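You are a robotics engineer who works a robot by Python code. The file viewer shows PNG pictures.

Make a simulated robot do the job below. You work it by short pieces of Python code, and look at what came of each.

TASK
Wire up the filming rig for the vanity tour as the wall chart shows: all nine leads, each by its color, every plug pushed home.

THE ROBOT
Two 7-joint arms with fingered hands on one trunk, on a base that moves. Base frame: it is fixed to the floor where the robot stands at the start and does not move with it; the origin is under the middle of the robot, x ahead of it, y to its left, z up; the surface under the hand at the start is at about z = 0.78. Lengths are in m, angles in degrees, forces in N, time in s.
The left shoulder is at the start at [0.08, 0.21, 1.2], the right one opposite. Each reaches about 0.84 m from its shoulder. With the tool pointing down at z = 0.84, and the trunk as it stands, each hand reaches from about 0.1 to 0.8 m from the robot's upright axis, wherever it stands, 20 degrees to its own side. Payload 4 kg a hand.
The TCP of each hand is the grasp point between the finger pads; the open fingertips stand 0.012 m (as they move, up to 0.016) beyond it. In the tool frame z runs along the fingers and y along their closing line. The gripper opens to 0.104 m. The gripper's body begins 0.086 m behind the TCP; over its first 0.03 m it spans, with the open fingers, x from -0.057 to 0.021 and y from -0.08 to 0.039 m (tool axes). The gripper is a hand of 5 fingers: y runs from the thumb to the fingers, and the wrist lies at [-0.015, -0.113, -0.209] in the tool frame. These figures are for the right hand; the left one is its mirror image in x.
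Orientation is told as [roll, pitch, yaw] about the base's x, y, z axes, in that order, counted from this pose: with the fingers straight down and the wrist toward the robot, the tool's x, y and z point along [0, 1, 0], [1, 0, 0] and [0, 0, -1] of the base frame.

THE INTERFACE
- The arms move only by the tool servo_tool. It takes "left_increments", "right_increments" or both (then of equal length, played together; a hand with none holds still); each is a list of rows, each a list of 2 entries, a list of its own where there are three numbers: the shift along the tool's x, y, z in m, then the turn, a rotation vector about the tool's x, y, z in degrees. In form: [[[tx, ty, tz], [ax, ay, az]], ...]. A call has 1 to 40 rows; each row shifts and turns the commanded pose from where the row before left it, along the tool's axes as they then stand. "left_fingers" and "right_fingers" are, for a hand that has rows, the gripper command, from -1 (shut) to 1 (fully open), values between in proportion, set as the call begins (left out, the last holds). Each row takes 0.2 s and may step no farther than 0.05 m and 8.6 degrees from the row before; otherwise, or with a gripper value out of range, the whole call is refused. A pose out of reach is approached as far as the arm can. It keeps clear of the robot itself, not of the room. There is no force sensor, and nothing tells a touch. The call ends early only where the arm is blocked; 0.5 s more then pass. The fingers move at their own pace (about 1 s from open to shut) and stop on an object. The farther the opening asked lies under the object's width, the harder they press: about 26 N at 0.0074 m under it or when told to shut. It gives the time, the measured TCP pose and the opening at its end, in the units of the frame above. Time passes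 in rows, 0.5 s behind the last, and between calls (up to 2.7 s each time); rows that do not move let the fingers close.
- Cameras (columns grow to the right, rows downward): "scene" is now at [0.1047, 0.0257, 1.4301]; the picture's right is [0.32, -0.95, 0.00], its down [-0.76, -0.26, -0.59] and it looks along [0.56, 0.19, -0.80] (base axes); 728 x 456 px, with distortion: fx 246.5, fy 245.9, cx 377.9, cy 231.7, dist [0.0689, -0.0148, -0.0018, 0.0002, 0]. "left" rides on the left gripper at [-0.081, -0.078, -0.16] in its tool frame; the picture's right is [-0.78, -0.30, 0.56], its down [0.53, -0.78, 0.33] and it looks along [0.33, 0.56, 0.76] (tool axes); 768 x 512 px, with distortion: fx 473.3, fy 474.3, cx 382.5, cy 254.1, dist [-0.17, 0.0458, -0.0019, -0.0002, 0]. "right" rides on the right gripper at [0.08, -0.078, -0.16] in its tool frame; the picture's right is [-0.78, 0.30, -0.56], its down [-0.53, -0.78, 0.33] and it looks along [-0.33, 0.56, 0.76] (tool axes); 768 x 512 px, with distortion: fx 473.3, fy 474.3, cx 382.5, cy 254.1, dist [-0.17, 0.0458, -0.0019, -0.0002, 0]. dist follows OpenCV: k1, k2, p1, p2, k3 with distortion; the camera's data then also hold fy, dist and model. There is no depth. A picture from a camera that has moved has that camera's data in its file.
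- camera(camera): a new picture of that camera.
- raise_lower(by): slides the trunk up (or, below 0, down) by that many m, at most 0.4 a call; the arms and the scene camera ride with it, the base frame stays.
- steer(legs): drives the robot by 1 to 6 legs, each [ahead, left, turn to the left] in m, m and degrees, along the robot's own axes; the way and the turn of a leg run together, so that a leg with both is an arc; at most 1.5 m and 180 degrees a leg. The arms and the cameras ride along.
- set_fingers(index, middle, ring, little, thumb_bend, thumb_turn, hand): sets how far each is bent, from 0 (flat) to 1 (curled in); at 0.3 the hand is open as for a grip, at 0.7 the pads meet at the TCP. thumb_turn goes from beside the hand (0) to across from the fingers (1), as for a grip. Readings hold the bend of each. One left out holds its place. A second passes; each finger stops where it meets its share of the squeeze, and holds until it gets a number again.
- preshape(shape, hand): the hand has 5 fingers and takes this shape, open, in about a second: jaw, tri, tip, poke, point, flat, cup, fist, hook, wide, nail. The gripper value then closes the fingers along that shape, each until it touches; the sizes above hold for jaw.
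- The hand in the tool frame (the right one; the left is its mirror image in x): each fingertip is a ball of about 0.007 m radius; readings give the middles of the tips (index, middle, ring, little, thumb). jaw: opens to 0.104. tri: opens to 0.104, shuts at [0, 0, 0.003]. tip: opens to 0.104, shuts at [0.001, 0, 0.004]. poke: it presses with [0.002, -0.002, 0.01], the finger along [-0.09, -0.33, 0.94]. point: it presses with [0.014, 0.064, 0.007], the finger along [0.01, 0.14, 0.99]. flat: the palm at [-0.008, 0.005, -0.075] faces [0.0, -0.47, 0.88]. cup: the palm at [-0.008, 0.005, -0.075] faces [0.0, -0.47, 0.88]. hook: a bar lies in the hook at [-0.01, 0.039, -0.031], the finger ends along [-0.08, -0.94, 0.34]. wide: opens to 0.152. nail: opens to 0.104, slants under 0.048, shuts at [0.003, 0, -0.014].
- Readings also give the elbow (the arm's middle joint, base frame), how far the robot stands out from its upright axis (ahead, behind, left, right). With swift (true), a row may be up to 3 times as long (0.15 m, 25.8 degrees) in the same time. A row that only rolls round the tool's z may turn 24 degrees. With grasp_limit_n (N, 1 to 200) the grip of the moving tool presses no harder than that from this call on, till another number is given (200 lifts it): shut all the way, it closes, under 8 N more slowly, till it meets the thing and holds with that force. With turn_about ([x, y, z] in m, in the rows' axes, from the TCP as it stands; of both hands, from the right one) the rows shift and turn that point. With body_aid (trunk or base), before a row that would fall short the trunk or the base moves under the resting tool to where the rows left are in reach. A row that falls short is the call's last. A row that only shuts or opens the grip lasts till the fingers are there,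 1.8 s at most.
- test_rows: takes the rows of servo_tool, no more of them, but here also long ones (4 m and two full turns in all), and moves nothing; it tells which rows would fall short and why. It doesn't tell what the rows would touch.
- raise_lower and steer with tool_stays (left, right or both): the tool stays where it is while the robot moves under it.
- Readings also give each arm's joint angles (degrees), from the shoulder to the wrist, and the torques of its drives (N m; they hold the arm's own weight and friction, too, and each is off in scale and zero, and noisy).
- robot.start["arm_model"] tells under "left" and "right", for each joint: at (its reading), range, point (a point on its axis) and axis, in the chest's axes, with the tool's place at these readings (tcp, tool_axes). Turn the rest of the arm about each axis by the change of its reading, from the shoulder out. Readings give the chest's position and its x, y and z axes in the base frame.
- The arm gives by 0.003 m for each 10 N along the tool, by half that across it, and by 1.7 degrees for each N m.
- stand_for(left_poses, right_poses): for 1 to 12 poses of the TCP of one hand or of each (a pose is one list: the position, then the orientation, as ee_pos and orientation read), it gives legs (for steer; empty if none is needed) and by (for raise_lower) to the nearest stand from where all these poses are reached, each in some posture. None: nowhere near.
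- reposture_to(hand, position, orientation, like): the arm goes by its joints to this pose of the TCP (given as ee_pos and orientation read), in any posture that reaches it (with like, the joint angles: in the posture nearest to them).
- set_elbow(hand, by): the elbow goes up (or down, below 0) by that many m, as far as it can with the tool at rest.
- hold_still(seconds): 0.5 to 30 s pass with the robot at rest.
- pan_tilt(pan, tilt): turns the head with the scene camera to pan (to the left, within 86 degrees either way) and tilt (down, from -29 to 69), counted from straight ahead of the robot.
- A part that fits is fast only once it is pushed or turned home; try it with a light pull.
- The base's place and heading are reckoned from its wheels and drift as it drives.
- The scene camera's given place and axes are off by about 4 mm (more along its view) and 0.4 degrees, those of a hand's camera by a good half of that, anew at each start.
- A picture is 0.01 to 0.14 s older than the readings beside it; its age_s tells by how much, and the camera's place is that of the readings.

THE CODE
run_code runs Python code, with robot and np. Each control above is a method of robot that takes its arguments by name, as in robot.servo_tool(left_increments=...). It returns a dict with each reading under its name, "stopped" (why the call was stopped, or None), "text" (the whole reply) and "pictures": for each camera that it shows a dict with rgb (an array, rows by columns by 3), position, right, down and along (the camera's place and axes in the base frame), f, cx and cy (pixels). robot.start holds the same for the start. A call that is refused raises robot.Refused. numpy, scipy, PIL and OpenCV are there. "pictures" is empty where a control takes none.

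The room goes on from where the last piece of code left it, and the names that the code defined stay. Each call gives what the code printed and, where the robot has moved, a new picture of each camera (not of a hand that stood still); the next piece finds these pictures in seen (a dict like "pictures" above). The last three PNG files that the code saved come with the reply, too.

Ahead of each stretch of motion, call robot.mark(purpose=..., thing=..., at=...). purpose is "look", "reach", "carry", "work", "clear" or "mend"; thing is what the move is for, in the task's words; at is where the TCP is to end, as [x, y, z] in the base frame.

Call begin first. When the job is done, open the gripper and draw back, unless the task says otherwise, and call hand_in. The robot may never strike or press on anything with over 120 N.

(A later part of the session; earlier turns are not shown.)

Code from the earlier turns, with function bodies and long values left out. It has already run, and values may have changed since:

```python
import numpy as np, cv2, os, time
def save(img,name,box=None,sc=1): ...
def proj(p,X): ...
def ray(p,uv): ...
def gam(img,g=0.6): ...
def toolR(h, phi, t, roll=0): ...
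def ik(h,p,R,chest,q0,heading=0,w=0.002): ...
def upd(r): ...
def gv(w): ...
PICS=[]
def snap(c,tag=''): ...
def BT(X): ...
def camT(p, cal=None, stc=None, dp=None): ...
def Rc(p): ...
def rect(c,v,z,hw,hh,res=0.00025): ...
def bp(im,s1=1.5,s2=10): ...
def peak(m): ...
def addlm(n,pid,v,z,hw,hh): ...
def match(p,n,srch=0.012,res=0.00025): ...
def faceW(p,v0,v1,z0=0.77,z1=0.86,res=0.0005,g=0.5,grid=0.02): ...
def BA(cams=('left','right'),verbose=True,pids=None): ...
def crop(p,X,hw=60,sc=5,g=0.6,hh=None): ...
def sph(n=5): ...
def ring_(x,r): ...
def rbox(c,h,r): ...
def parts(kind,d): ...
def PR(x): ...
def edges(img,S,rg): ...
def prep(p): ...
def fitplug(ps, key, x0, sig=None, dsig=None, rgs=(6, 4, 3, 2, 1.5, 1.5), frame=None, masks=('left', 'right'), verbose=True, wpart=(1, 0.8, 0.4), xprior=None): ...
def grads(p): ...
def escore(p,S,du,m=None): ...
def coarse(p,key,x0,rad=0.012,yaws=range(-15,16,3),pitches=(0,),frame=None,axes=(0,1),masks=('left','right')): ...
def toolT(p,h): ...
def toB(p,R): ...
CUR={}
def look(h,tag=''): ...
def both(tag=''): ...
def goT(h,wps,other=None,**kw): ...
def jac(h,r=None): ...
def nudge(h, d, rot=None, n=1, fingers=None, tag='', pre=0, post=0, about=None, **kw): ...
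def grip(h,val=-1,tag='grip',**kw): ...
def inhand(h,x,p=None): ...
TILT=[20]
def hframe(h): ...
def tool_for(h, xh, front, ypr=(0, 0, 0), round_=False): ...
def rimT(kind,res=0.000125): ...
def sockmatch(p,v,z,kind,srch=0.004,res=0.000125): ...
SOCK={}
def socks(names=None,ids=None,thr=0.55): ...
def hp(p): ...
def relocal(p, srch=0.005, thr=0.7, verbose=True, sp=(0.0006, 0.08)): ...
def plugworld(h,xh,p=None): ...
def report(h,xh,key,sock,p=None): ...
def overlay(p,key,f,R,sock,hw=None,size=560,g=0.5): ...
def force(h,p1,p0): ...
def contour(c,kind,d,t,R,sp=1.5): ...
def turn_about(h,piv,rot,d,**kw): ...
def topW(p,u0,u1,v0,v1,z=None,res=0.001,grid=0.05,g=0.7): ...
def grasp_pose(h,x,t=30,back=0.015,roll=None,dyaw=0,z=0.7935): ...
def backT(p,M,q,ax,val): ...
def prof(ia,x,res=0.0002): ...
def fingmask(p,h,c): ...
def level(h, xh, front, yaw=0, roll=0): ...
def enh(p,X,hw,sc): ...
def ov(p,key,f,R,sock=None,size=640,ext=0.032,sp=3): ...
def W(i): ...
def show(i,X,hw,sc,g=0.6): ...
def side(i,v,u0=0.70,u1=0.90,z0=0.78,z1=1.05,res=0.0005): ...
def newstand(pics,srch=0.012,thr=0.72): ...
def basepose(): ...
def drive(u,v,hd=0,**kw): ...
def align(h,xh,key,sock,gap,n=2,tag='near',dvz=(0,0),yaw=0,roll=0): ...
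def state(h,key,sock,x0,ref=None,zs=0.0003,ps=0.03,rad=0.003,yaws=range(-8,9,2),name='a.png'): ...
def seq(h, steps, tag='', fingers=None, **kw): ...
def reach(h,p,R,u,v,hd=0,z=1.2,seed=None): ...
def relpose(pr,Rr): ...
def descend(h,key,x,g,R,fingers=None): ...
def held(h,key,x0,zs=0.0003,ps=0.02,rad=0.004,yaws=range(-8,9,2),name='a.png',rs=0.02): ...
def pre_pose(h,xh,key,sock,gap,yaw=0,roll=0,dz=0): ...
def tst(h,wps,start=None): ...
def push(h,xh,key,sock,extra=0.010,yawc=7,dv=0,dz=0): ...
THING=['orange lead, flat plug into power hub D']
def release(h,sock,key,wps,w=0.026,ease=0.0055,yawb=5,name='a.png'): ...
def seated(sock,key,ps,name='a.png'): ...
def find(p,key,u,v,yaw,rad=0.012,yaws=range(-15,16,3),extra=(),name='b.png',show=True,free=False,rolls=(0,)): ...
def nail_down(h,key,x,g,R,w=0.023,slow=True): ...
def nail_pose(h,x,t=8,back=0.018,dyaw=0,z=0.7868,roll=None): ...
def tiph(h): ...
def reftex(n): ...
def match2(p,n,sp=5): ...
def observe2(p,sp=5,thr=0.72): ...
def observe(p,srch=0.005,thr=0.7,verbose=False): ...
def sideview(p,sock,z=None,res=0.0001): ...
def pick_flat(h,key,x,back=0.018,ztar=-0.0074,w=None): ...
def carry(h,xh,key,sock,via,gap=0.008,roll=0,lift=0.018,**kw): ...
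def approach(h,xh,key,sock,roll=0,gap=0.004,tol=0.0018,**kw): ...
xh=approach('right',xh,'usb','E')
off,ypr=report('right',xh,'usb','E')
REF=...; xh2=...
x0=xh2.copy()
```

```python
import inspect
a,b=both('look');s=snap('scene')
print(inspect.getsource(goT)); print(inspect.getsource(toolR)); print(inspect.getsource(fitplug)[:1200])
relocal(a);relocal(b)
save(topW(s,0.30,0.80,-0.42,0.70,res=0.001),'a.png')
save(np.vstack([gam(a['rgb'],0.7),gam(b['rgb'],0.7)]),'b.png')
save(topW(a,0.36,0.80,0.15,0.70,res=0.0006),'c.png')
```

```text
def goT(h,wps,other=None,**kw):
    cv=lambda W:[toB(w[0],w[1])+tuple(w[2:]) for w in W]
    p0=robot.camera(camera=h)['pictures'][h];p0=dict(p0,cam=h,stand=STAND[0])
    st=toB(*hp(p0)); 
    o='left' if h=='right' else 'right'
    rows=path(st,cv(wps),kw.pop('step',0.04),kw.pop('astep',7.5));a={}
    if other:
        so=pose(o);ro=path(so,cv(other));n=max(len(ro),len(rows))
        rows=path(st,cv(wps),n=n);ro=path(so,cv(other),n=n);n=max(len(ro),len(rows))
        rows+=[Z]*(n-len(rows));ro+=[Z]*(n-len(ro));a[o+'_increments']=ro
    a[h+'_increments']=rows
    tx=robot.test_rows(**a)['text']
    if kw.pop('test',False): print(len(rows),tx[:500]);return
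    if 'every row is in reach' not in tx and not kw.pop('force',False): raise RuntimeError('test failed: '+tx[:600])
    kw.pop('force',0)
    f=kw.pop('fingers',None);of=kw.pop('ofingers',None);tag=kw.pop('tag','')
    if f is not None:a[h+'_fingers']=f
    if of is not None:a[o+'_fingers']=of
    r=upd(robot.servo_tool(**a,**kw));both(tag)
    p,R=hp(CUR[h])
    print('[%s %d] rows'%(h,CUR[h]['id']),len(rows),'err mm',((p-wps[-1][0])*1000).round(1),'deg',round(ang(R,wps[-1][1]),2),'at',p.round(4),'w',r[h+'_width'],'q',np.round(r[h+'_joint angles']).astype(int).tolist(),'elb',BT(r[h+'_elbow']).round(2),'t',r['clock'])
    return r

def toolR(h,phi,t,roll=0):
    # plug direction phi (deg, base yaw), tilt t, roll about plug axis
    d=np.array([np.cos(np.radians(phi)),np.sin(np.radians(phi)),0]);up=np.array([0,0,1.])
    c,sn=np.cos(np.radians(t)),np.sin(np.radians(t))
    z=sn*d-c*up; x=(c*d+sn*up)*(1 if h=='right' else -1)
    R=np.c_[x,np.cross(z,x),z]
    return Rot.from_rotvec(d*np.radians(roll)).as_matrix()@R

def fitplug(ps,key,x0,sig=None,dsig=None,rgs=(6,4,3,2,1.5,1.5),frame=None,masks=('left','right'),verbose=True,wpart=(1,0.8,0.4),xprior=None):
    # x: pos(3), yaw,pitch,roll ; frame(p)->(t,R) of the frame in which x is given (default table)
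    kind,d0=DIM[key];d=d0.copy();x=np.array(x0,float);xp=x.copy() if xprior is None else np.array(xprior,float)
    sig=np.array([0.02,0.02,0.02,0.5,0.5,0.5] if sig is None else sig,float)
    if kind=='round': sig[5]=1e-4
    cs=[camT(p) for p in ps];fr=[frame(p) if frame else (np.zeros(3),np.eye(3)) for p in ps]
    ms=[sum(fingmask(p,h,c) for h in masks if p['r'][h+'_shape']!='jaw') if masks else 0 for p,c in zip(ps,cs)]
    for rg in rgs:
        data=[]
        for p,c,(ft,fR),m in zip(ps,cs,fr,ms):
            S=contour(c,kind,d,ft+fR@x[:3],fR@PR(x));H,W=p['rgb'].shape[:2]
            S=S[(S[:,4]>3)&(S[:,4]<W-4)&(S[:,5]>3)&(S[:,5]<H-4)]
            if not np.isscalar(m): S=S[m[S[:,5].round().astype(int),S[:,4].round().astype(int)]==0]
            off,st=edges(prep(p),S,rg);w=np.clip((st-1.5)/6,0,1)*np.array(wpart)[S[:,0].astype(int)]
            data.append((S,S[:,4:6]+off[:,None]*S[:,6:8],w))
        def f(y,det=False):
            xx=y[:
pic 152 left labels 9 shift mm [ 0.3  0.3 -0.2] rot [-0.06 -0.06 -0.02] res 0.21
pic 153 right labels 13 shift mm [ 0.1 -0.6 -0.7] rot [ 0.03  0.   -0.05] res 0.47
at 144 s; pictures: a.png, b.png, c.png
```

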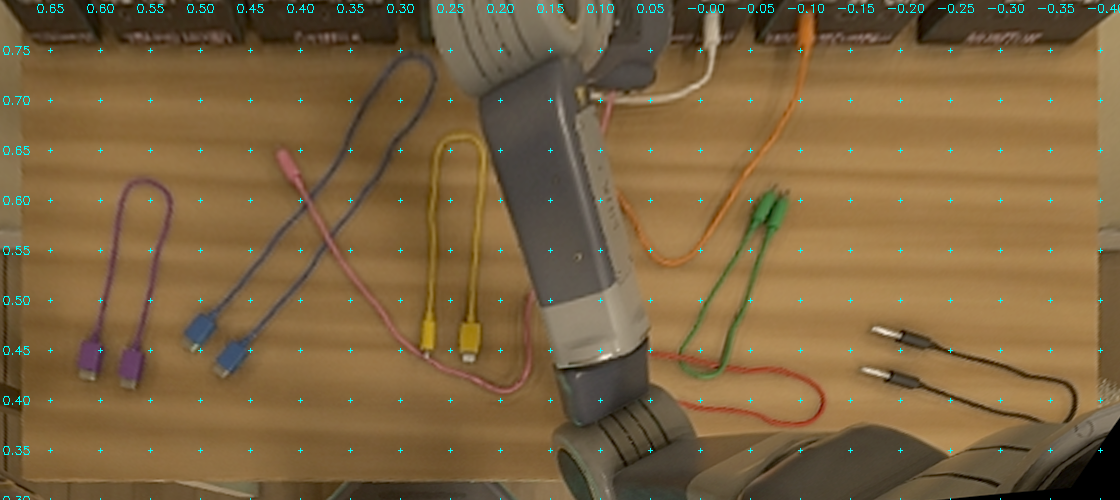

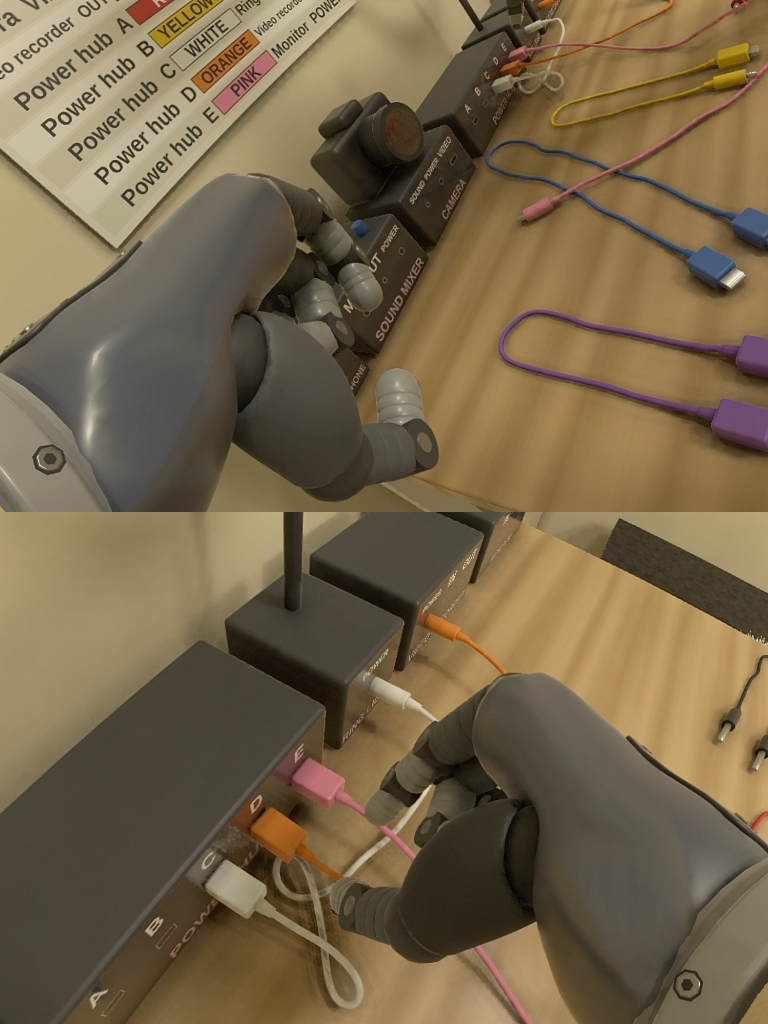

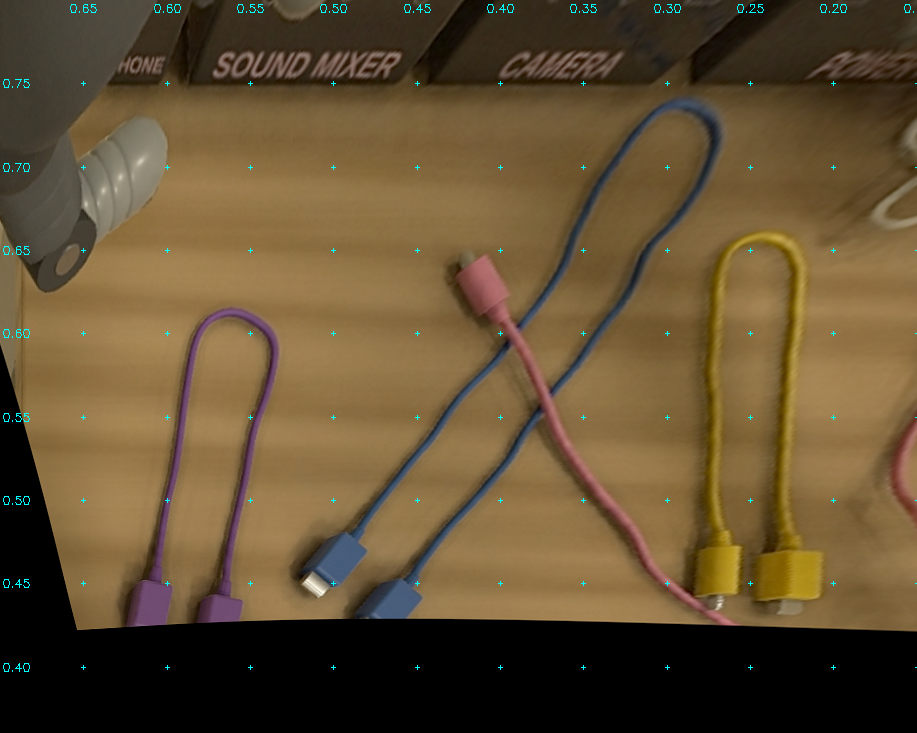

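```python
h='right';key='bar';TILT[0]=8
x=find(a,key,0.640,0.418,30,rad=0.012,name='a.png')
g,R=nail_pose(h,x,back=0.019)
print(g,hp(CUR['left'])[0])
W=[(np.array([0.64,0.26,0.90]),toolR(h,20,18)),(g+[0,0,0.042],R)]
print(tst(h,W+[(g,R)]))
```

```text
bar pos [640.5 418.2 785. ] ypr [30.1  0.1 -0. ] sd [0.39 0.49 0.3 ] [1.7 0.8 0. ] med|e| [0.1] n [67]
[0.6243 0.4083 0.7725] [0.5311 0.6699 0.9464]
(10, True, 'every row is in reach')
at 144 s; pictures: scene, a.png
```

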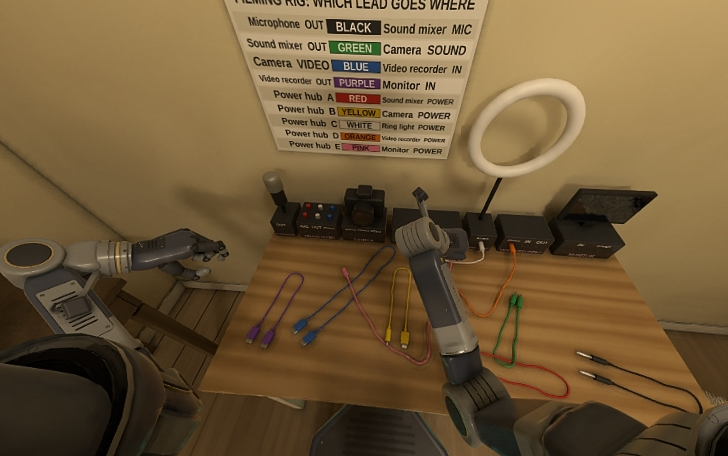

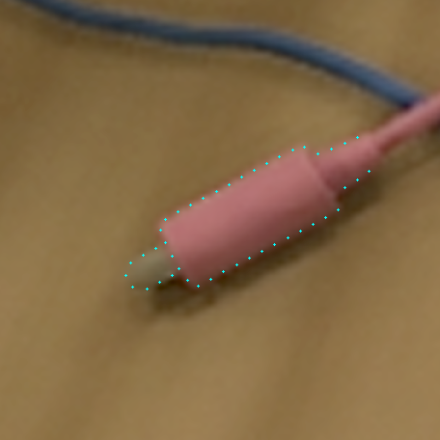

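```python
THING[0]='pink lead, round plug into Monitor POWER'
robot.mark(purpose="reach",thing='pink lead, round plug',at=toB(g,R)[0].tolist())
upd(robot.preshape(shape='nail',hand='right'))
r=goT(h,W,fingers=gv(0.023),tag='hover')
relocal(CUR[h]);x=find(CUR[h],key,x[0],x[1],np.degrees(x[3]),rad=0.005,yaws=range(-6,7,3),name='a.png')
```

```text
[right 156] rows 9 err mm [-1.9  1.6 -3. ] deg 0.4 at [0.6224 0.4098 0.8115] w 0.0228 q [-55, 51, -3, 40, -36, -100, 115] elb [0.36 0.24 0.99] t 147.3
pic 156 right labels 4 shift mm [0.7 0.2 0.4] rot [ 0.07 -0.03  0.05] res {'hubP': 0.3, 'monN': 0.1, 'camP': 0.2, 'camN': 0.4}
bar pos [640.4 418.8 785.2] ypr [31.  0. -0.] sd [0.13 0.17 0.3 ] [0.5 0.8 0. ] med|e| [0.31] n [116]
at 147 s; pictures: scene, right, a.png
```

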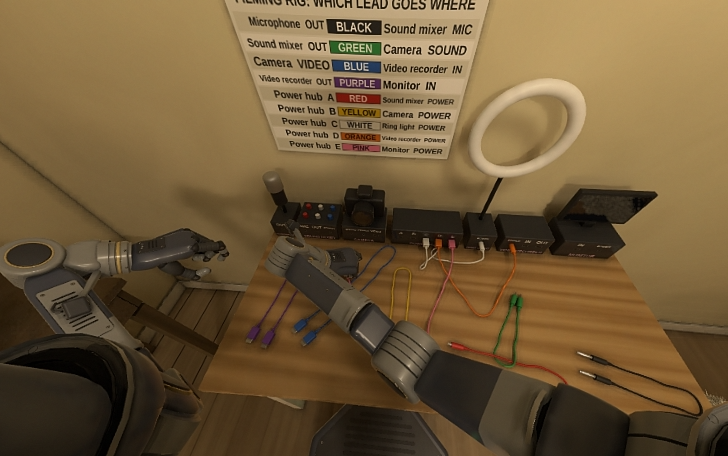

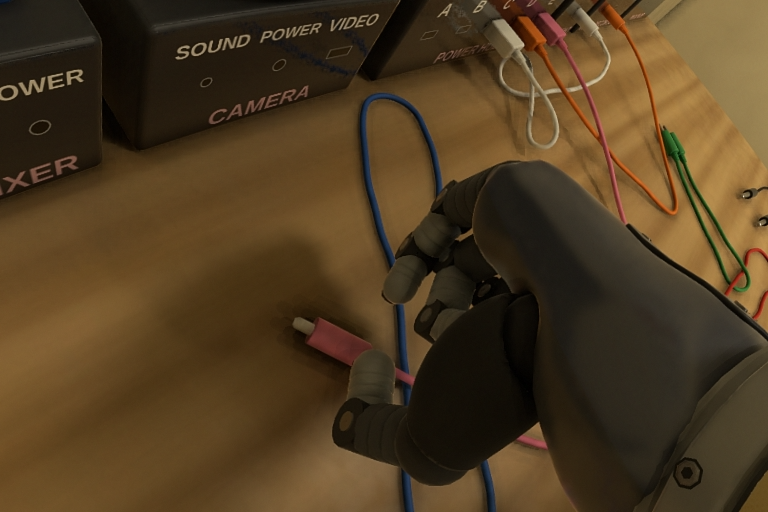

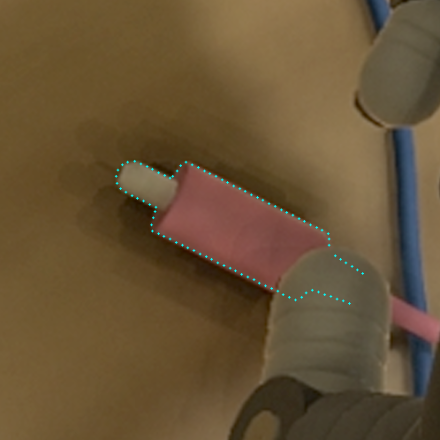

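```python
g,R=nail_pose(h,x,back=0.019)
x,xh=nail_down(h,key,x,g,R,slow=False)
```

```text
[right 158] rows 5 err mm [ 0.2 -1.3  0.8] deg 0.15 at [0.6245 0.4073 0.7733] w 0.0243 q [-55, 50, -3, 33, -36, -94, 119] elb [0.35 0.24 0.99] t 148.7
bar pos [640.4 418.9 785.5] ypr [30.7  0.3 -0. ] sd [0.11 0.19 0.28] [0.6 1.  0. ] med|e| [0.35] n [153]
in hand [18.1  1.3 12.3] [-0.2  0.4  2.1] tips [[2.9, 18.6, -14.6], [1.7, -19.9, -15.3]] tq [-0.69, 11.2, -1.15, 6.7, -0.82, -0.1, 0.02] z 0.7732
tip heights [np.float64(0.7887), np.float64(0.7878)]
at 149 s; pictures: scene, right, a.png
```

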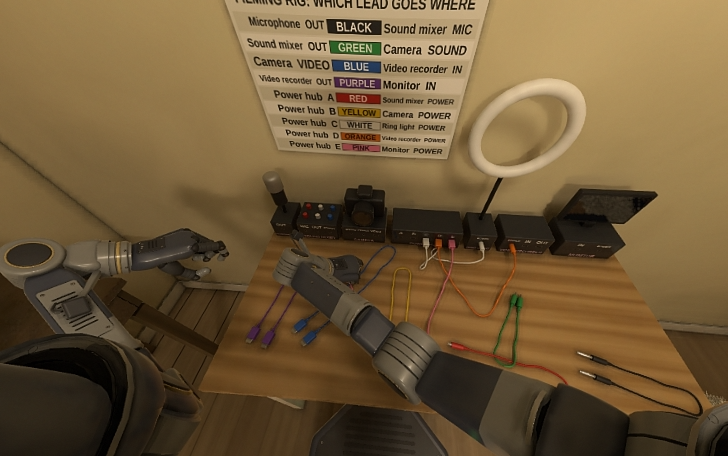

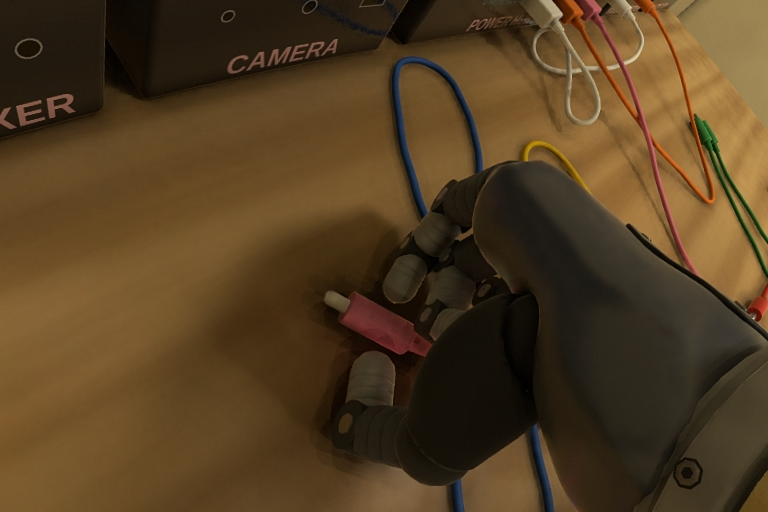

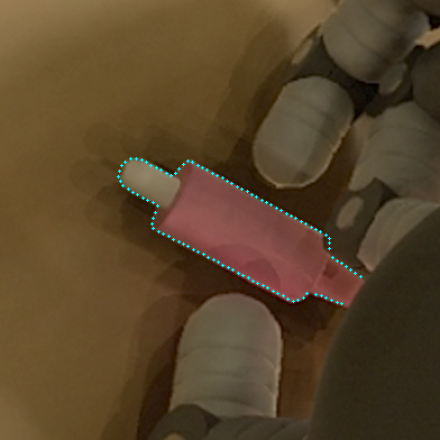

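```python
force(h,CUR[h],PICS[156])
print(np.array(PICS[156]['r']['right_fingertips'])*1e3, np.array(CUR[h]['r']['right_fingertips'])*1e3)
grip(h,grasp_limit_n=5);tiph(h);relocal(CUR[h],verbose=False)
xh=held(h,key,inhand(h,x),zs=0.001,ps=0.03)
```

```text
force on plug (u,v,z) [-0.6 -0.2 -0.5] resid [-0.44 -0.35 -0.25 -0.1  -0.1   0.    0.06]
[[  2.9  18.6 -14.6]
 [ -9.4  -4.2 -47.6]
 [-25.1  -7.2 -55.8]
 [-36.7  -7.7 -62.5]
 [  1.7 -19.9 -15.3]] [[  2.9  18.6 -14.6]
 [ -9.4  -4.2 -47.6]
 [-25.1  -7.2 -55.8]
 [-36.7  -7.7 -62.5]
 [  1.7 -19.9 -15.3]]
[right 160] w 0.008 tips [[2.4, 9.8, -13.7], [2.4, -14.5, -14.8]] at [0.6242 0.4074 0.7732] tq [-0.08, 11.85, -1.1, 6.78, -0.85, -0.15, 0.0] t 150.2
tip heights [0.7875, 0.7876] [-0.08, 11.85, -1.1, 6.78, -0.85, -0.15, 0.0]
bar pos [18.9  3.9 13.6] ypr [ 1.3 -0.3  2.1] sd [0.18 0.31 0.63] [0.7 1.4 0. ] med|e| [0.3] n [120]
   tips [[2.4, 9.8, -13.7], [2.4, -14.5, -14.8]]
at 150 s; pictures: scene, right, a.png
```

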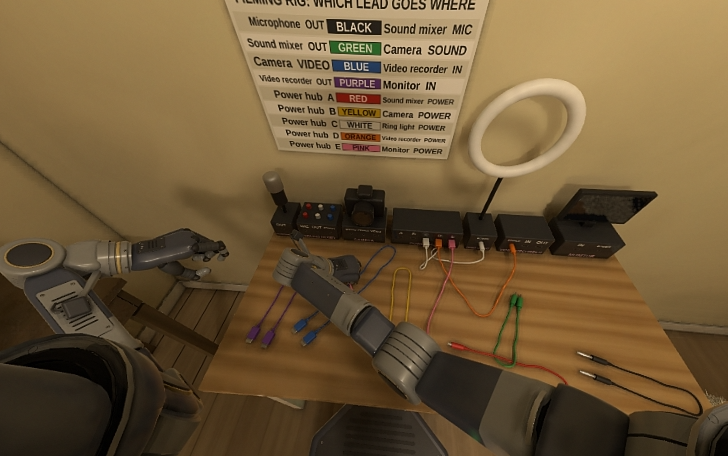

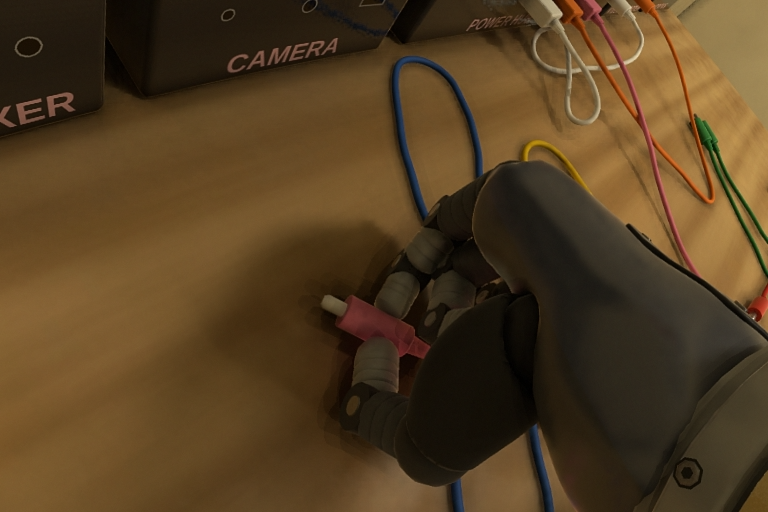

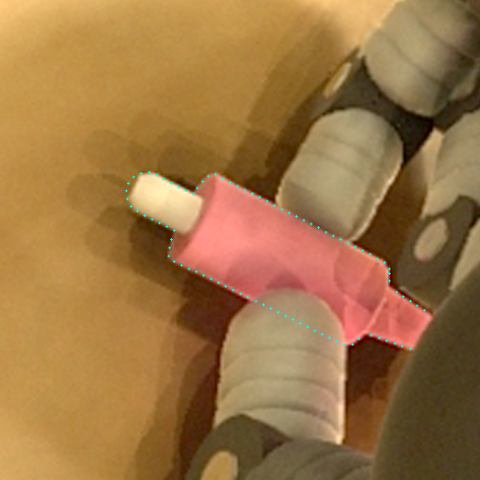

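```python
robot.mark(purpose="carry",thing='pink lead, round plug to Monitor POWER',at=toB(SOCK['monP']+[-0.02,0,-0.012],np.eye(3))[0].tolist())
nudge(h,[0,0,0.024],n=3,tag='lift');relocal(CUR[h],verbose=False)
xh=held(h,key,xh,zs=0.001,ps=0.05);print(plugworld(h,xh)[0])
```

```text
[right 162] moved mm [ 2.2  2.7 24. ] turn [0.1 0.  0.1] at [0.6264 0.4101 0.7972] w 0.0073 tq [-0.06, 12.39, -1.24, 6.43, -0.94, -0.08, 0.04] t 151.1
bar pos [18.9  4.4 14.1] ypr [ 1.6 -3.1  2.1] sd [0.19 0.35 0.71] [0.8 1.5 0. ] med|e| [0.21] n [118]
   tips [[3.1, 10.3, -13.4], [2.4, -14.5, -14.8]]
[0.6403 0.4235 0.8114]
at 151 s; pictures: scene, right, a.png
```

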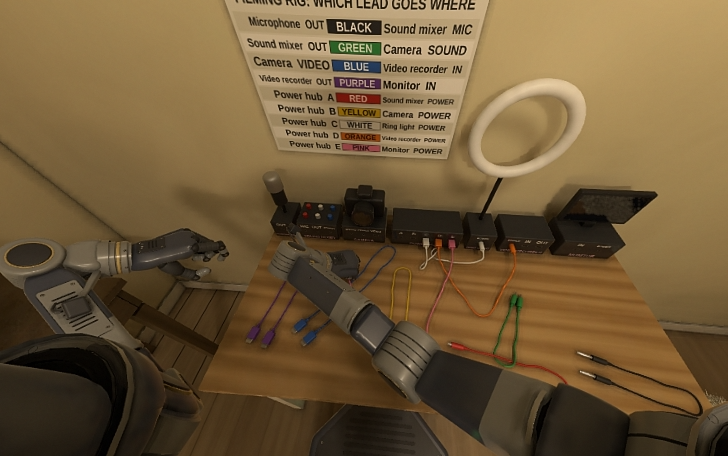

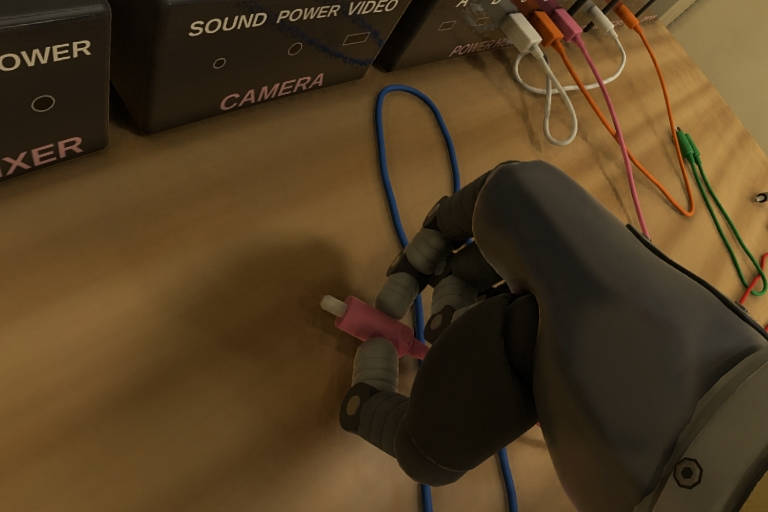

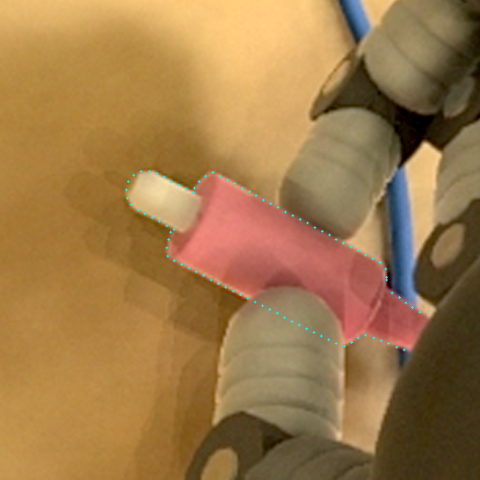

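```python
sc=[p for p in PICS if p['cam']=='scene']
print([(p['id'],p['stand'],np.round(camT(p)['position'],3).tolist()) for p in sc])
s=snap('scene')
ims=[]
pick=[sc[0]]+[[p for p in sc if p['stand']==k][-1] for k in (1,2) if any(p['stand']==k for p in sc)]+[s]
for p in pick:
    c=camT(p);uv=proj(c,[0.82,-0.31,0.92])[0];x0,y0=int(uv[0])-75,int(uv[1])-55
    im=cv2.getRectSubPix(gam(p['rgb'],0.6),(150,110),(x0+74.5,y0+54.5));im=cv2.resize(im,None,fx=4,fy=4,interpolation=cv2.INTER_CUBIC)
    for q in ([0.82,-0.23,0.97],[0.82,-0.39,0.97],[0.82,-0.23,0.87],[0.82,-0.39,0.87]):
        w=(proj(c,q)[0]-[x0,y0]+0.5)*4;cv2.drawMarker(im,(int(w[0]),int(w[1])),(0,255,255),0,8,1)
    print(p['id'],x0,y0);ims.append(im)
while len(ims)<4: ims.append(ims[0]*0)
save(np.vstack([np.hstack(ims[:2]),np.hstack(ims[2:4])]),'a.png')
```

```text
[(0, 0, [0.11, 0.016, 1.43]), (4, 1, [0.258, 0.029, 1.435]), (87, 2, [0.258, -0.061, 1.434]), (154, 3, [0.262, 0.28, 1.434])]
0 454 111
4 434 149
87 402 147
163 531 155
at 151 s; pictures: a.png
```

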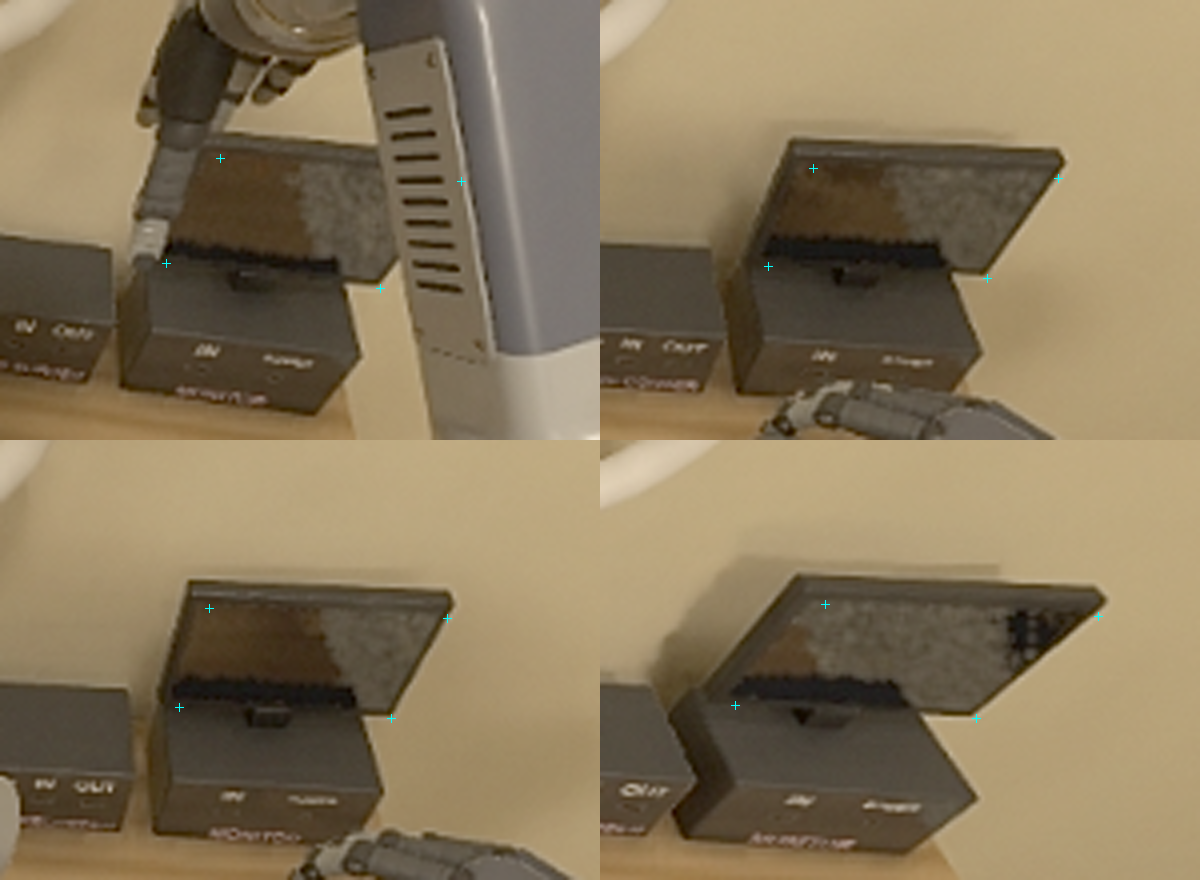

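```python
def tri(obs):
    A=np.zeros((3,3));b_=np.zeros(3)
    for i,uv in obs:
        c=camT(PICS[i]);d=ray(c,uv)[0];d=d/np.linalg.norm(d);M=np.eye(3)-np.outer(d,d);A+=M;b_+=M@c['position']
    P=np.linalg.solve(A,b_);return P.round(3),[np.linalg.norm(proj(camT(PICS[i]),P)[0]-uv).round(1) for i,uv in obs]
f4=lambda x,y:(434+(x-600)/4-0.5,149+y/4-0.5);f87=lambda x,y:(402+x/4-0.5,147+(y-440)/4-0.5);f163=lambda x,y:(531+(x-600)/4-0.5,155+(y-440)/4-0.5)
print('top-left back',tri([(4,f4(792,139)),(87,f87(189,580)),(163,f163(797,575))]))
print('top-right front',tri([(4,f4(1064,163)),(87,f87(453,604)),(163,f163(1105,599))]))
print('bot-right front',tri([(4,f4(982,273)),(87,f87(388,713)),(163,f163(972,714))]))
print('base top right front',tri([(4,f4(982,352)),(87,f87(383,792)),(163,f163(976,798))]))
u0,v0,hd=basepose();print(u0,v0,hd)
for roll in (0,-15,-25,-35):
    e=pre_pose(h,xh,key,'monP',-0.018,roll=roll)
    print(roll,reach(h,e[0],e[1],u0,v0,hd,seed=[-30,24,3,94,-44,-98,100]),'cam',(e[0]+e[1]@[0.08,-0.078,-0.16]).round(3),'wrist',(e[0]+e[1]@[-0.015,-0.113,-0.209]).round(3))
```

```text
top-left back (array([ 0.84 , -0.216,  0.978]), [np.float64(0.2), np.float64(0.1), np.float64(0.2)])
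top-right front (array([ 0.828, -0.393,  0.977]), [np.float64(0.1), np.float64(0.1), np.float64(0.2)])
bot-right front (array([ 0.823, -0.387,  0.873]), [np.float64(0.3), np.float64(0.2), np.float64(0.2)])
base top right front (array([ 0.767, -0.382,  0.844]), [np.float64(0.3), np.float64(0.1), np.float64(0.2)])
0.15368970606239554 0.2727625232033484 0.0785851157614845
0 [28, 65, 25, 14, -58, -57, 73] miss 0.000/0 margin 12 cam [ 0.811 -0.263  0.972] wrist [ 0.713 -0.225  1.012]
-15 [24, 57, 15, 21, -66, -57, 86] miss 0.000/0 margin 19 cam [ 0.811 -0.226  0.948] wrist [ 0.713 -0.179  0.977]
-25 [24, 55, 2, 19, -69, -58, 98] miss 0.000/0 margin 17 cam [ 0.811 -0.205  0.927] wrist [ 0.713 -0.154  0.948]
-35 [24, 56, -16, 11, -67, -62, 113] miss 0.000/0 margin 9 cam [ 0.811 -0.188  0.902] wrist [ 0.713 -0.134  0.914]
at 151 s; pictures: none, as the robot has not moved
```

```python
a,b=both('look')
ims=[]
def camcrop(p,hh='right',hw=0.05):
    tp,Rt=toolT(p,hh);cen=tp+Rt@np.array([0.08 if hh=='right' else -0.081,-0.078,-0.16]);c=camT(p);uv=proj(c,cen)[0]
    d=np.linalg.norm(cen-c['position']);n=int(hw*c['f']/d)
    if not(n*0.5<uv[0]<p['rgb'].shape[1]-n*0.5 and n*0.5<uv[1]<p['rgb'].shape[0]-n*0.5) or (cen-c['position'])@c['along']<0.1: return None
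    im=cv2.getRectSubPix(gam(p['rgb'],0.6),(2*n+1,2*n+1),tuple(uv.astype(float)));im=cv2.resize(im,(400,400),interpolation=cv2.INTER_CUBIC);k=400/(2*n+1)
    for ax,col in zip(Rt.T,[(255,0,0),(0,255,0),(0,0,255)]):
        w=(proj(c,cen+ax*0.02)[0]-uv)*k+200;cv2.line(im,(200,200),(int(w[0]),int(w[1])),col,1)
    cv2.putText(im,'%d %s n%d'%(p['id'],p['cam'],n),(5,15),0,0.5,(255,255,0),1)
    return n,im
for p in PICS:
    for hh in ('left','right'):
        if p['cam']!=hh:
            o=camcrop(p,hh)
            if o: ims.append(o)
ims.sort(key=lambda t:-t[0]);print(len(ims),[t[0] for t in ims])
sel=[t[1] for t in ims[:6]]
while len(sel)<6: sel.append(sel[0]*0)
save(np.vstack([np.hstack(sel[:3]),np.hstack(sel[3:6])]),'a.png')
```

```text
38 [88, 88, 75, 75, 75, 69, 68, 68, 67, 67, 60, 52, 48, 48, 47, 47, 47, 47, 47, 46, 46, 45, 45, 45, 45, 44, 44, 44, 35, 34, 27, 22, 22, 22, 22, 20, 20, 19]
at 151 s; pictures: a.png
```

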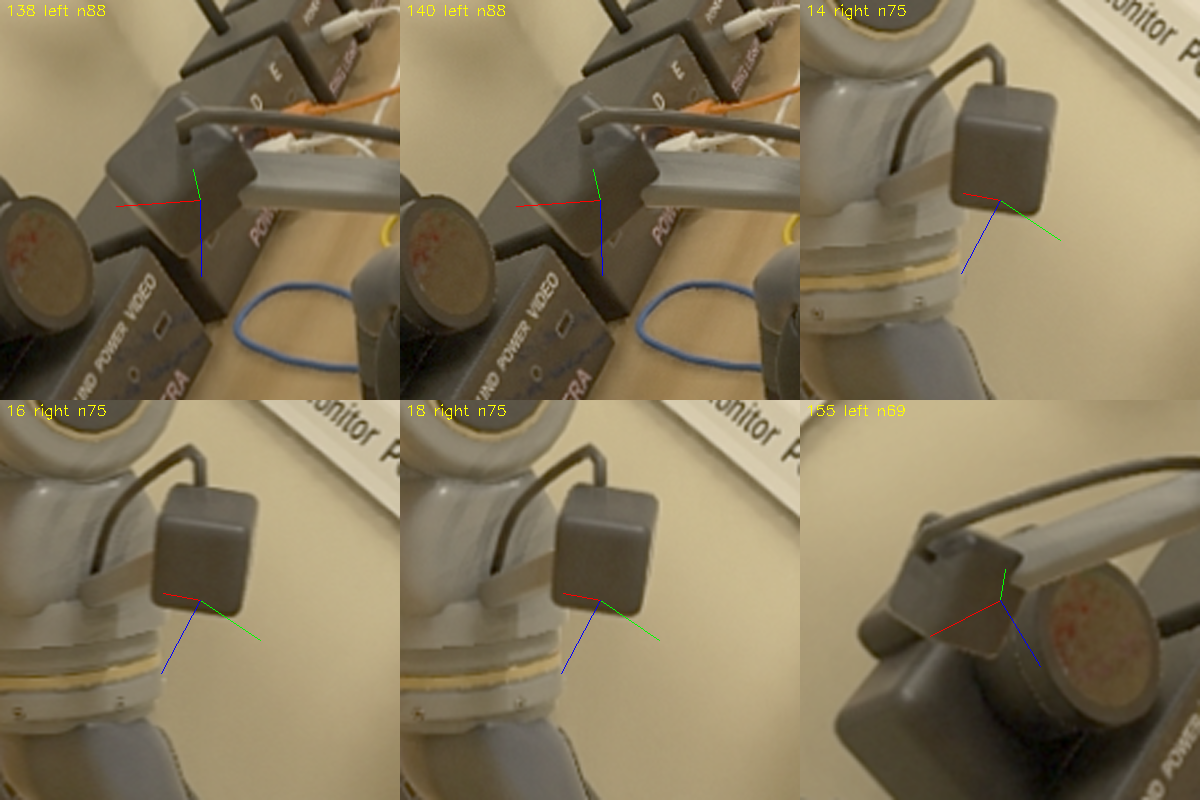

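```python
def camclear(h,p,R,box):
    sx=1 if h=='right' else -1
    c=np.array([0.08*sx,-0.078,-0.16]);rt=np.array([-0.78,0.30*sx,-0.56*sx]);dn=np.array([-0.53*sx,-0.78,0.33]);al=np.array([-0.33*sx,0.56,0.76])
    g=np.linspace(-0.0135,0.0135,5);P=np.array([c+a*rt+b*dn-l*al for a in g for b in g for l in (0,0.014,0.028)])@R.T+p
    lo,hi=np.array(box[0]),np.array(box[1]);return np.linalg.norm(np.maximum(0,np.maximum(lo-P,P-hi)),axis=1).min()
SCREEN=([0.824,-0.395,0.868],[0.842,-0.214,0.98])
for roll in (-15,-22,-28,-34):
    e=pre_pose(h,xh,key,'monP',-0.018,roll=roll);print(roll,round(camclear(h,*e,SCREEN),4))
grip(h,grasp_limit_n=200);relocal(CUR[h],verbose=False)
xh=held(h,key,xh,zs=0.001,ps=0.05)
```

```text
-15 0.0
-22 0.0
-28 0.0075
-34 0.0176
[right 167] w 0.0069 tips [[3.5, 8.7, -14.6], [3.5, -12.0, -16.8]] at [0.6264 0.4099 0.7973] tq [-0.16, 11.96, -1.19, 6.77, -0.96, -0.04, 0.05] t 151.8
bar pos [19.   3.9 15.4] ypr [ 1.6 -3.4  2.1] sd [0.19 0.36 0.74] [0.8 1.4 0. ] med|e| [0.2] n [113]
   tips [[3.5, 8.7, -14.6], [3.5, -12.0, -16.8]]
at 152 s; pictures: scene, a.png
```

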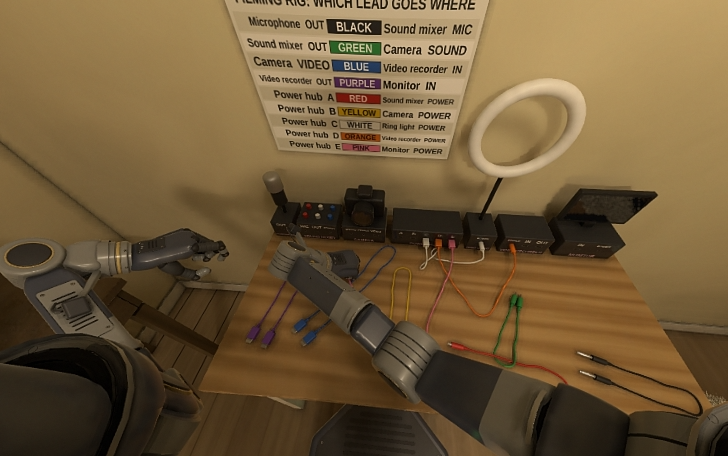

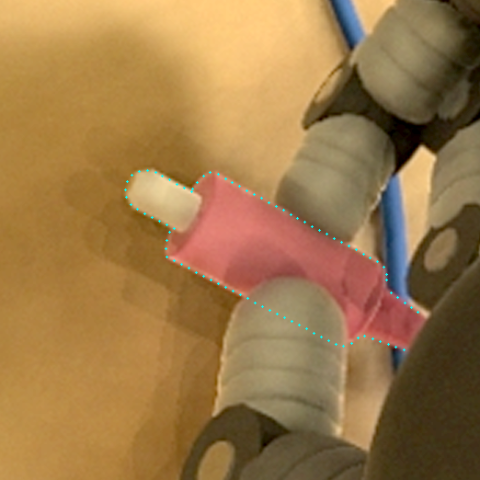

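```python
ROLL=-31
e=pre_pose(h,xh,key,'monP',0.020,roll=ROLL);p,R=hp(CUR[h])
via=lambda p,R,e:[(np.array([0.56,0.33,0.94]),toolR(h,25,12,0)),(np.array([0.57,0.12,1.01]),toolR(h,18,14,-5)),(np.array([0.65,-0.15,0.99]),toolR(h,8,12,-18)),(np.array([0.685,-0.31,0.90]),e[1])]
W=via(p,R,e)+[(e[0]+[-0.012,0,0.028],e[1],0.03),e+(0.015,)]
print(tst(h,W+[pre_pose(h,xh,key,'monP',-0.020,roll=ROLL,yaw=-3)]))
q=np.array(CUR[h]['r']['right_joint angles'])
for w in W+[pre_pose(h,xh,key,'monP',-0.020,roll=ROLL,yaw=-3)]:
    o=ik(h,w[0],w[1],np.array([u0,v0,1.2]),q,heading=hd);q=o[0];print(w[0].round(3),q.round(0),round(o[1],4),round(o[3]))
```

```text
(29, True, 'every row is in reach')
[0.56 0.33 0.94] [-95.  60.  66.  84. -92. -93.  85.] 0.0 12
[0.57 0.12 1.01] [-86.  60.  69. 115. -94. -83.  53.] 0.0 21
[ 0.65 -0.15  0.99] [-39.  55.  71. 102. -77. -60.  36.] 0.0 45
[ 0.685 -0.31   0.9  ] [ -0.  42.  41.  63. -86. -57.  72.] 0.0 58
[ 0.692 -0.346  0.836] [ 18.  40.  16.  46. -78. -58.  87.] 0.0 44
[ 0.704 -0.346  0.808] [ 22.  43.   6.  35. -76. -59.  96.] 0.0 33
[ 0.744 -0.345  0.808] [ 23.  62. -27.   2. -52. -62. 114.] 0.0004 0
at 152 s; pictures: scene
```

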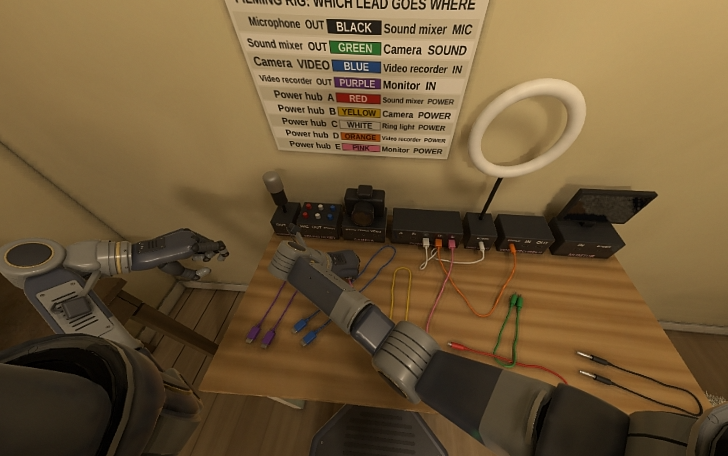

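```python
robot.mark(purpose="carry",thing='pink lead, round plug to Monitor POWER',at=toB(SOCK['monP']+[-0.02,0,-0.012],np.eye(3))[0].tolist())
r=goT(h,[(np.array([0.585,0.38,0.88]),toolR(h,28,12,0)),(np.array([0.56,0.30,0.99]),toolR(h,22,18,0))],tag='up')
drive(0.154,0.05)
a,b=both('stand');newstand([a,b])
xh=held(h,key,xh,zs=0.0005,ps=0.03)
```

```text
[right 169] rows 7 err mm [-2.4 -3.7 -0.2] deg 0.33 at [0.5576 0.2963 0.9898] w 0.0052 q [-77, 44, 29, 96, -73, -116, 83] elb [0.26 0.26 0.97] t 153.6
leg [ 0.    -0.223  0.   ] base now [0.155 0.052 0.079] t 155.6
 pic 170 left 13 labels, med res 0.08 dp [-0.1  0.4  0.2]
 pic 171 right 11 labels, med res 0.09 dp [ 0.4 -0.   0. ]
stand 4 [2.3 2.2] -0.01
bar pos [19.   4.3 14.8] ypr [ 3.4 -4.9  2.1] sd [0.13 0.23 0.45] [0.6 1.  0. ] med|e| [0.22] n [108]
   tips [[3.5, 8.7, -14.6], [2.8, -12.6, -16.0]]
at 156 s; pictures: scene, right, left, a.png
```

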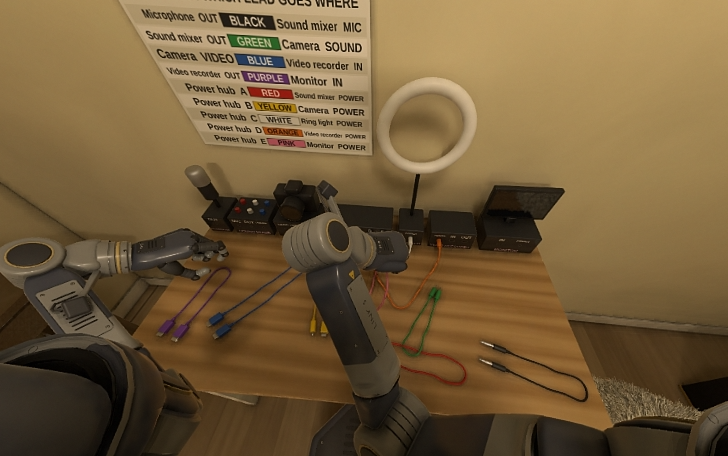

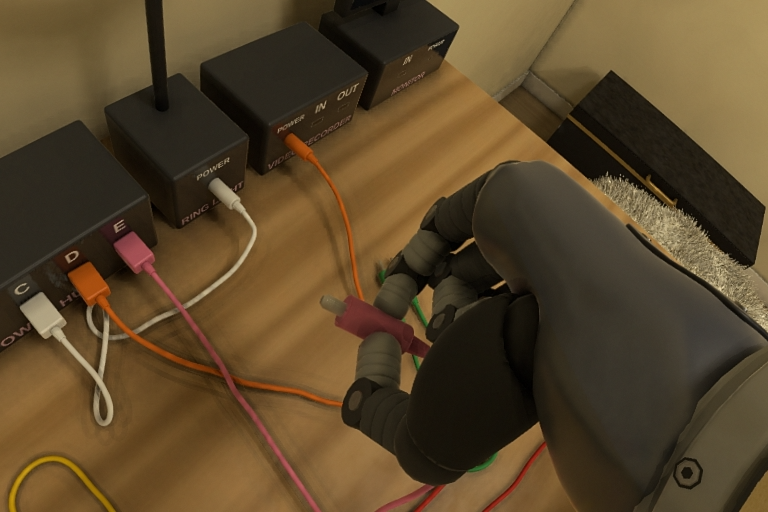

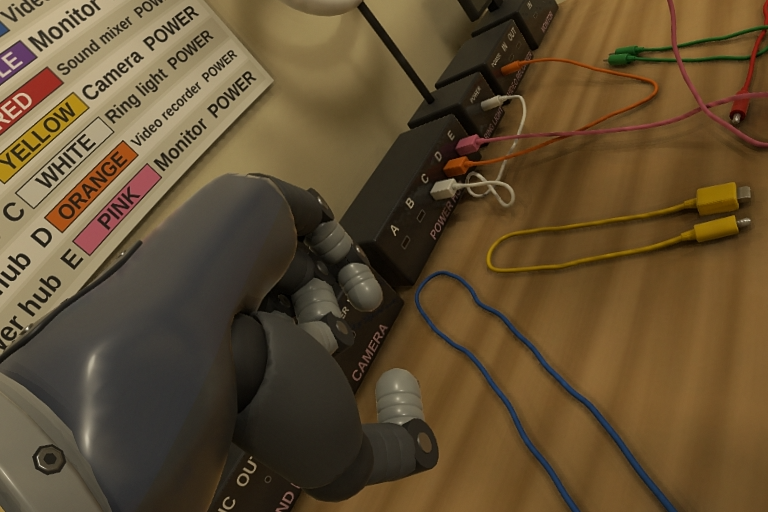

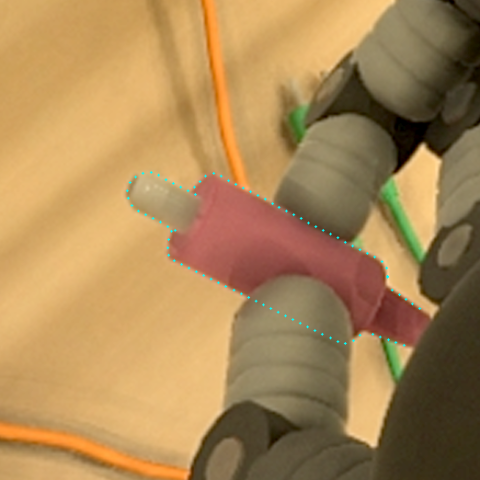

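```python
via=lambda p,R,e:[(np.array([0.64,-0.08,1.02]),toolR(h,14,16,-6)),(np.array([0.685,-0.28,0.96]),toolR(h,4,10,-22))]
carry(h,xh,key,'monP',via,gap=0.018,roll=ROLL,lift=0)
xh=state(h,key,'monP',xh,zs=0.0005)
```

```text
[right 173] rows 18 err mm [ 0.2 -4.3 -0.1] deg 0.28 at [ 0.706  -0.3492  0.809 ] w 0.0054 q [-24, 41, 51, 49, -101, -74, 100] elb [ 0.39 -0.07  0.96] t 159.5
pic 173 no labels
tips [[3.5, 8.7, -14.6], [2.8, -12.6, -16.0]]
bar pos [19.4  4.2 14.7] ypr [ 3.5 -5.8  2.1] sd [0.15 0.22 0.43] [0.6 1.1 0. ] med|e| [0.14] n [102]
tip-socket mm [-17.4  -4.3  -0. ] front gap 27.1 ypr [  0.7  -0.6 -28.7]
at 160 s; pictures: scene, right, a.png
```

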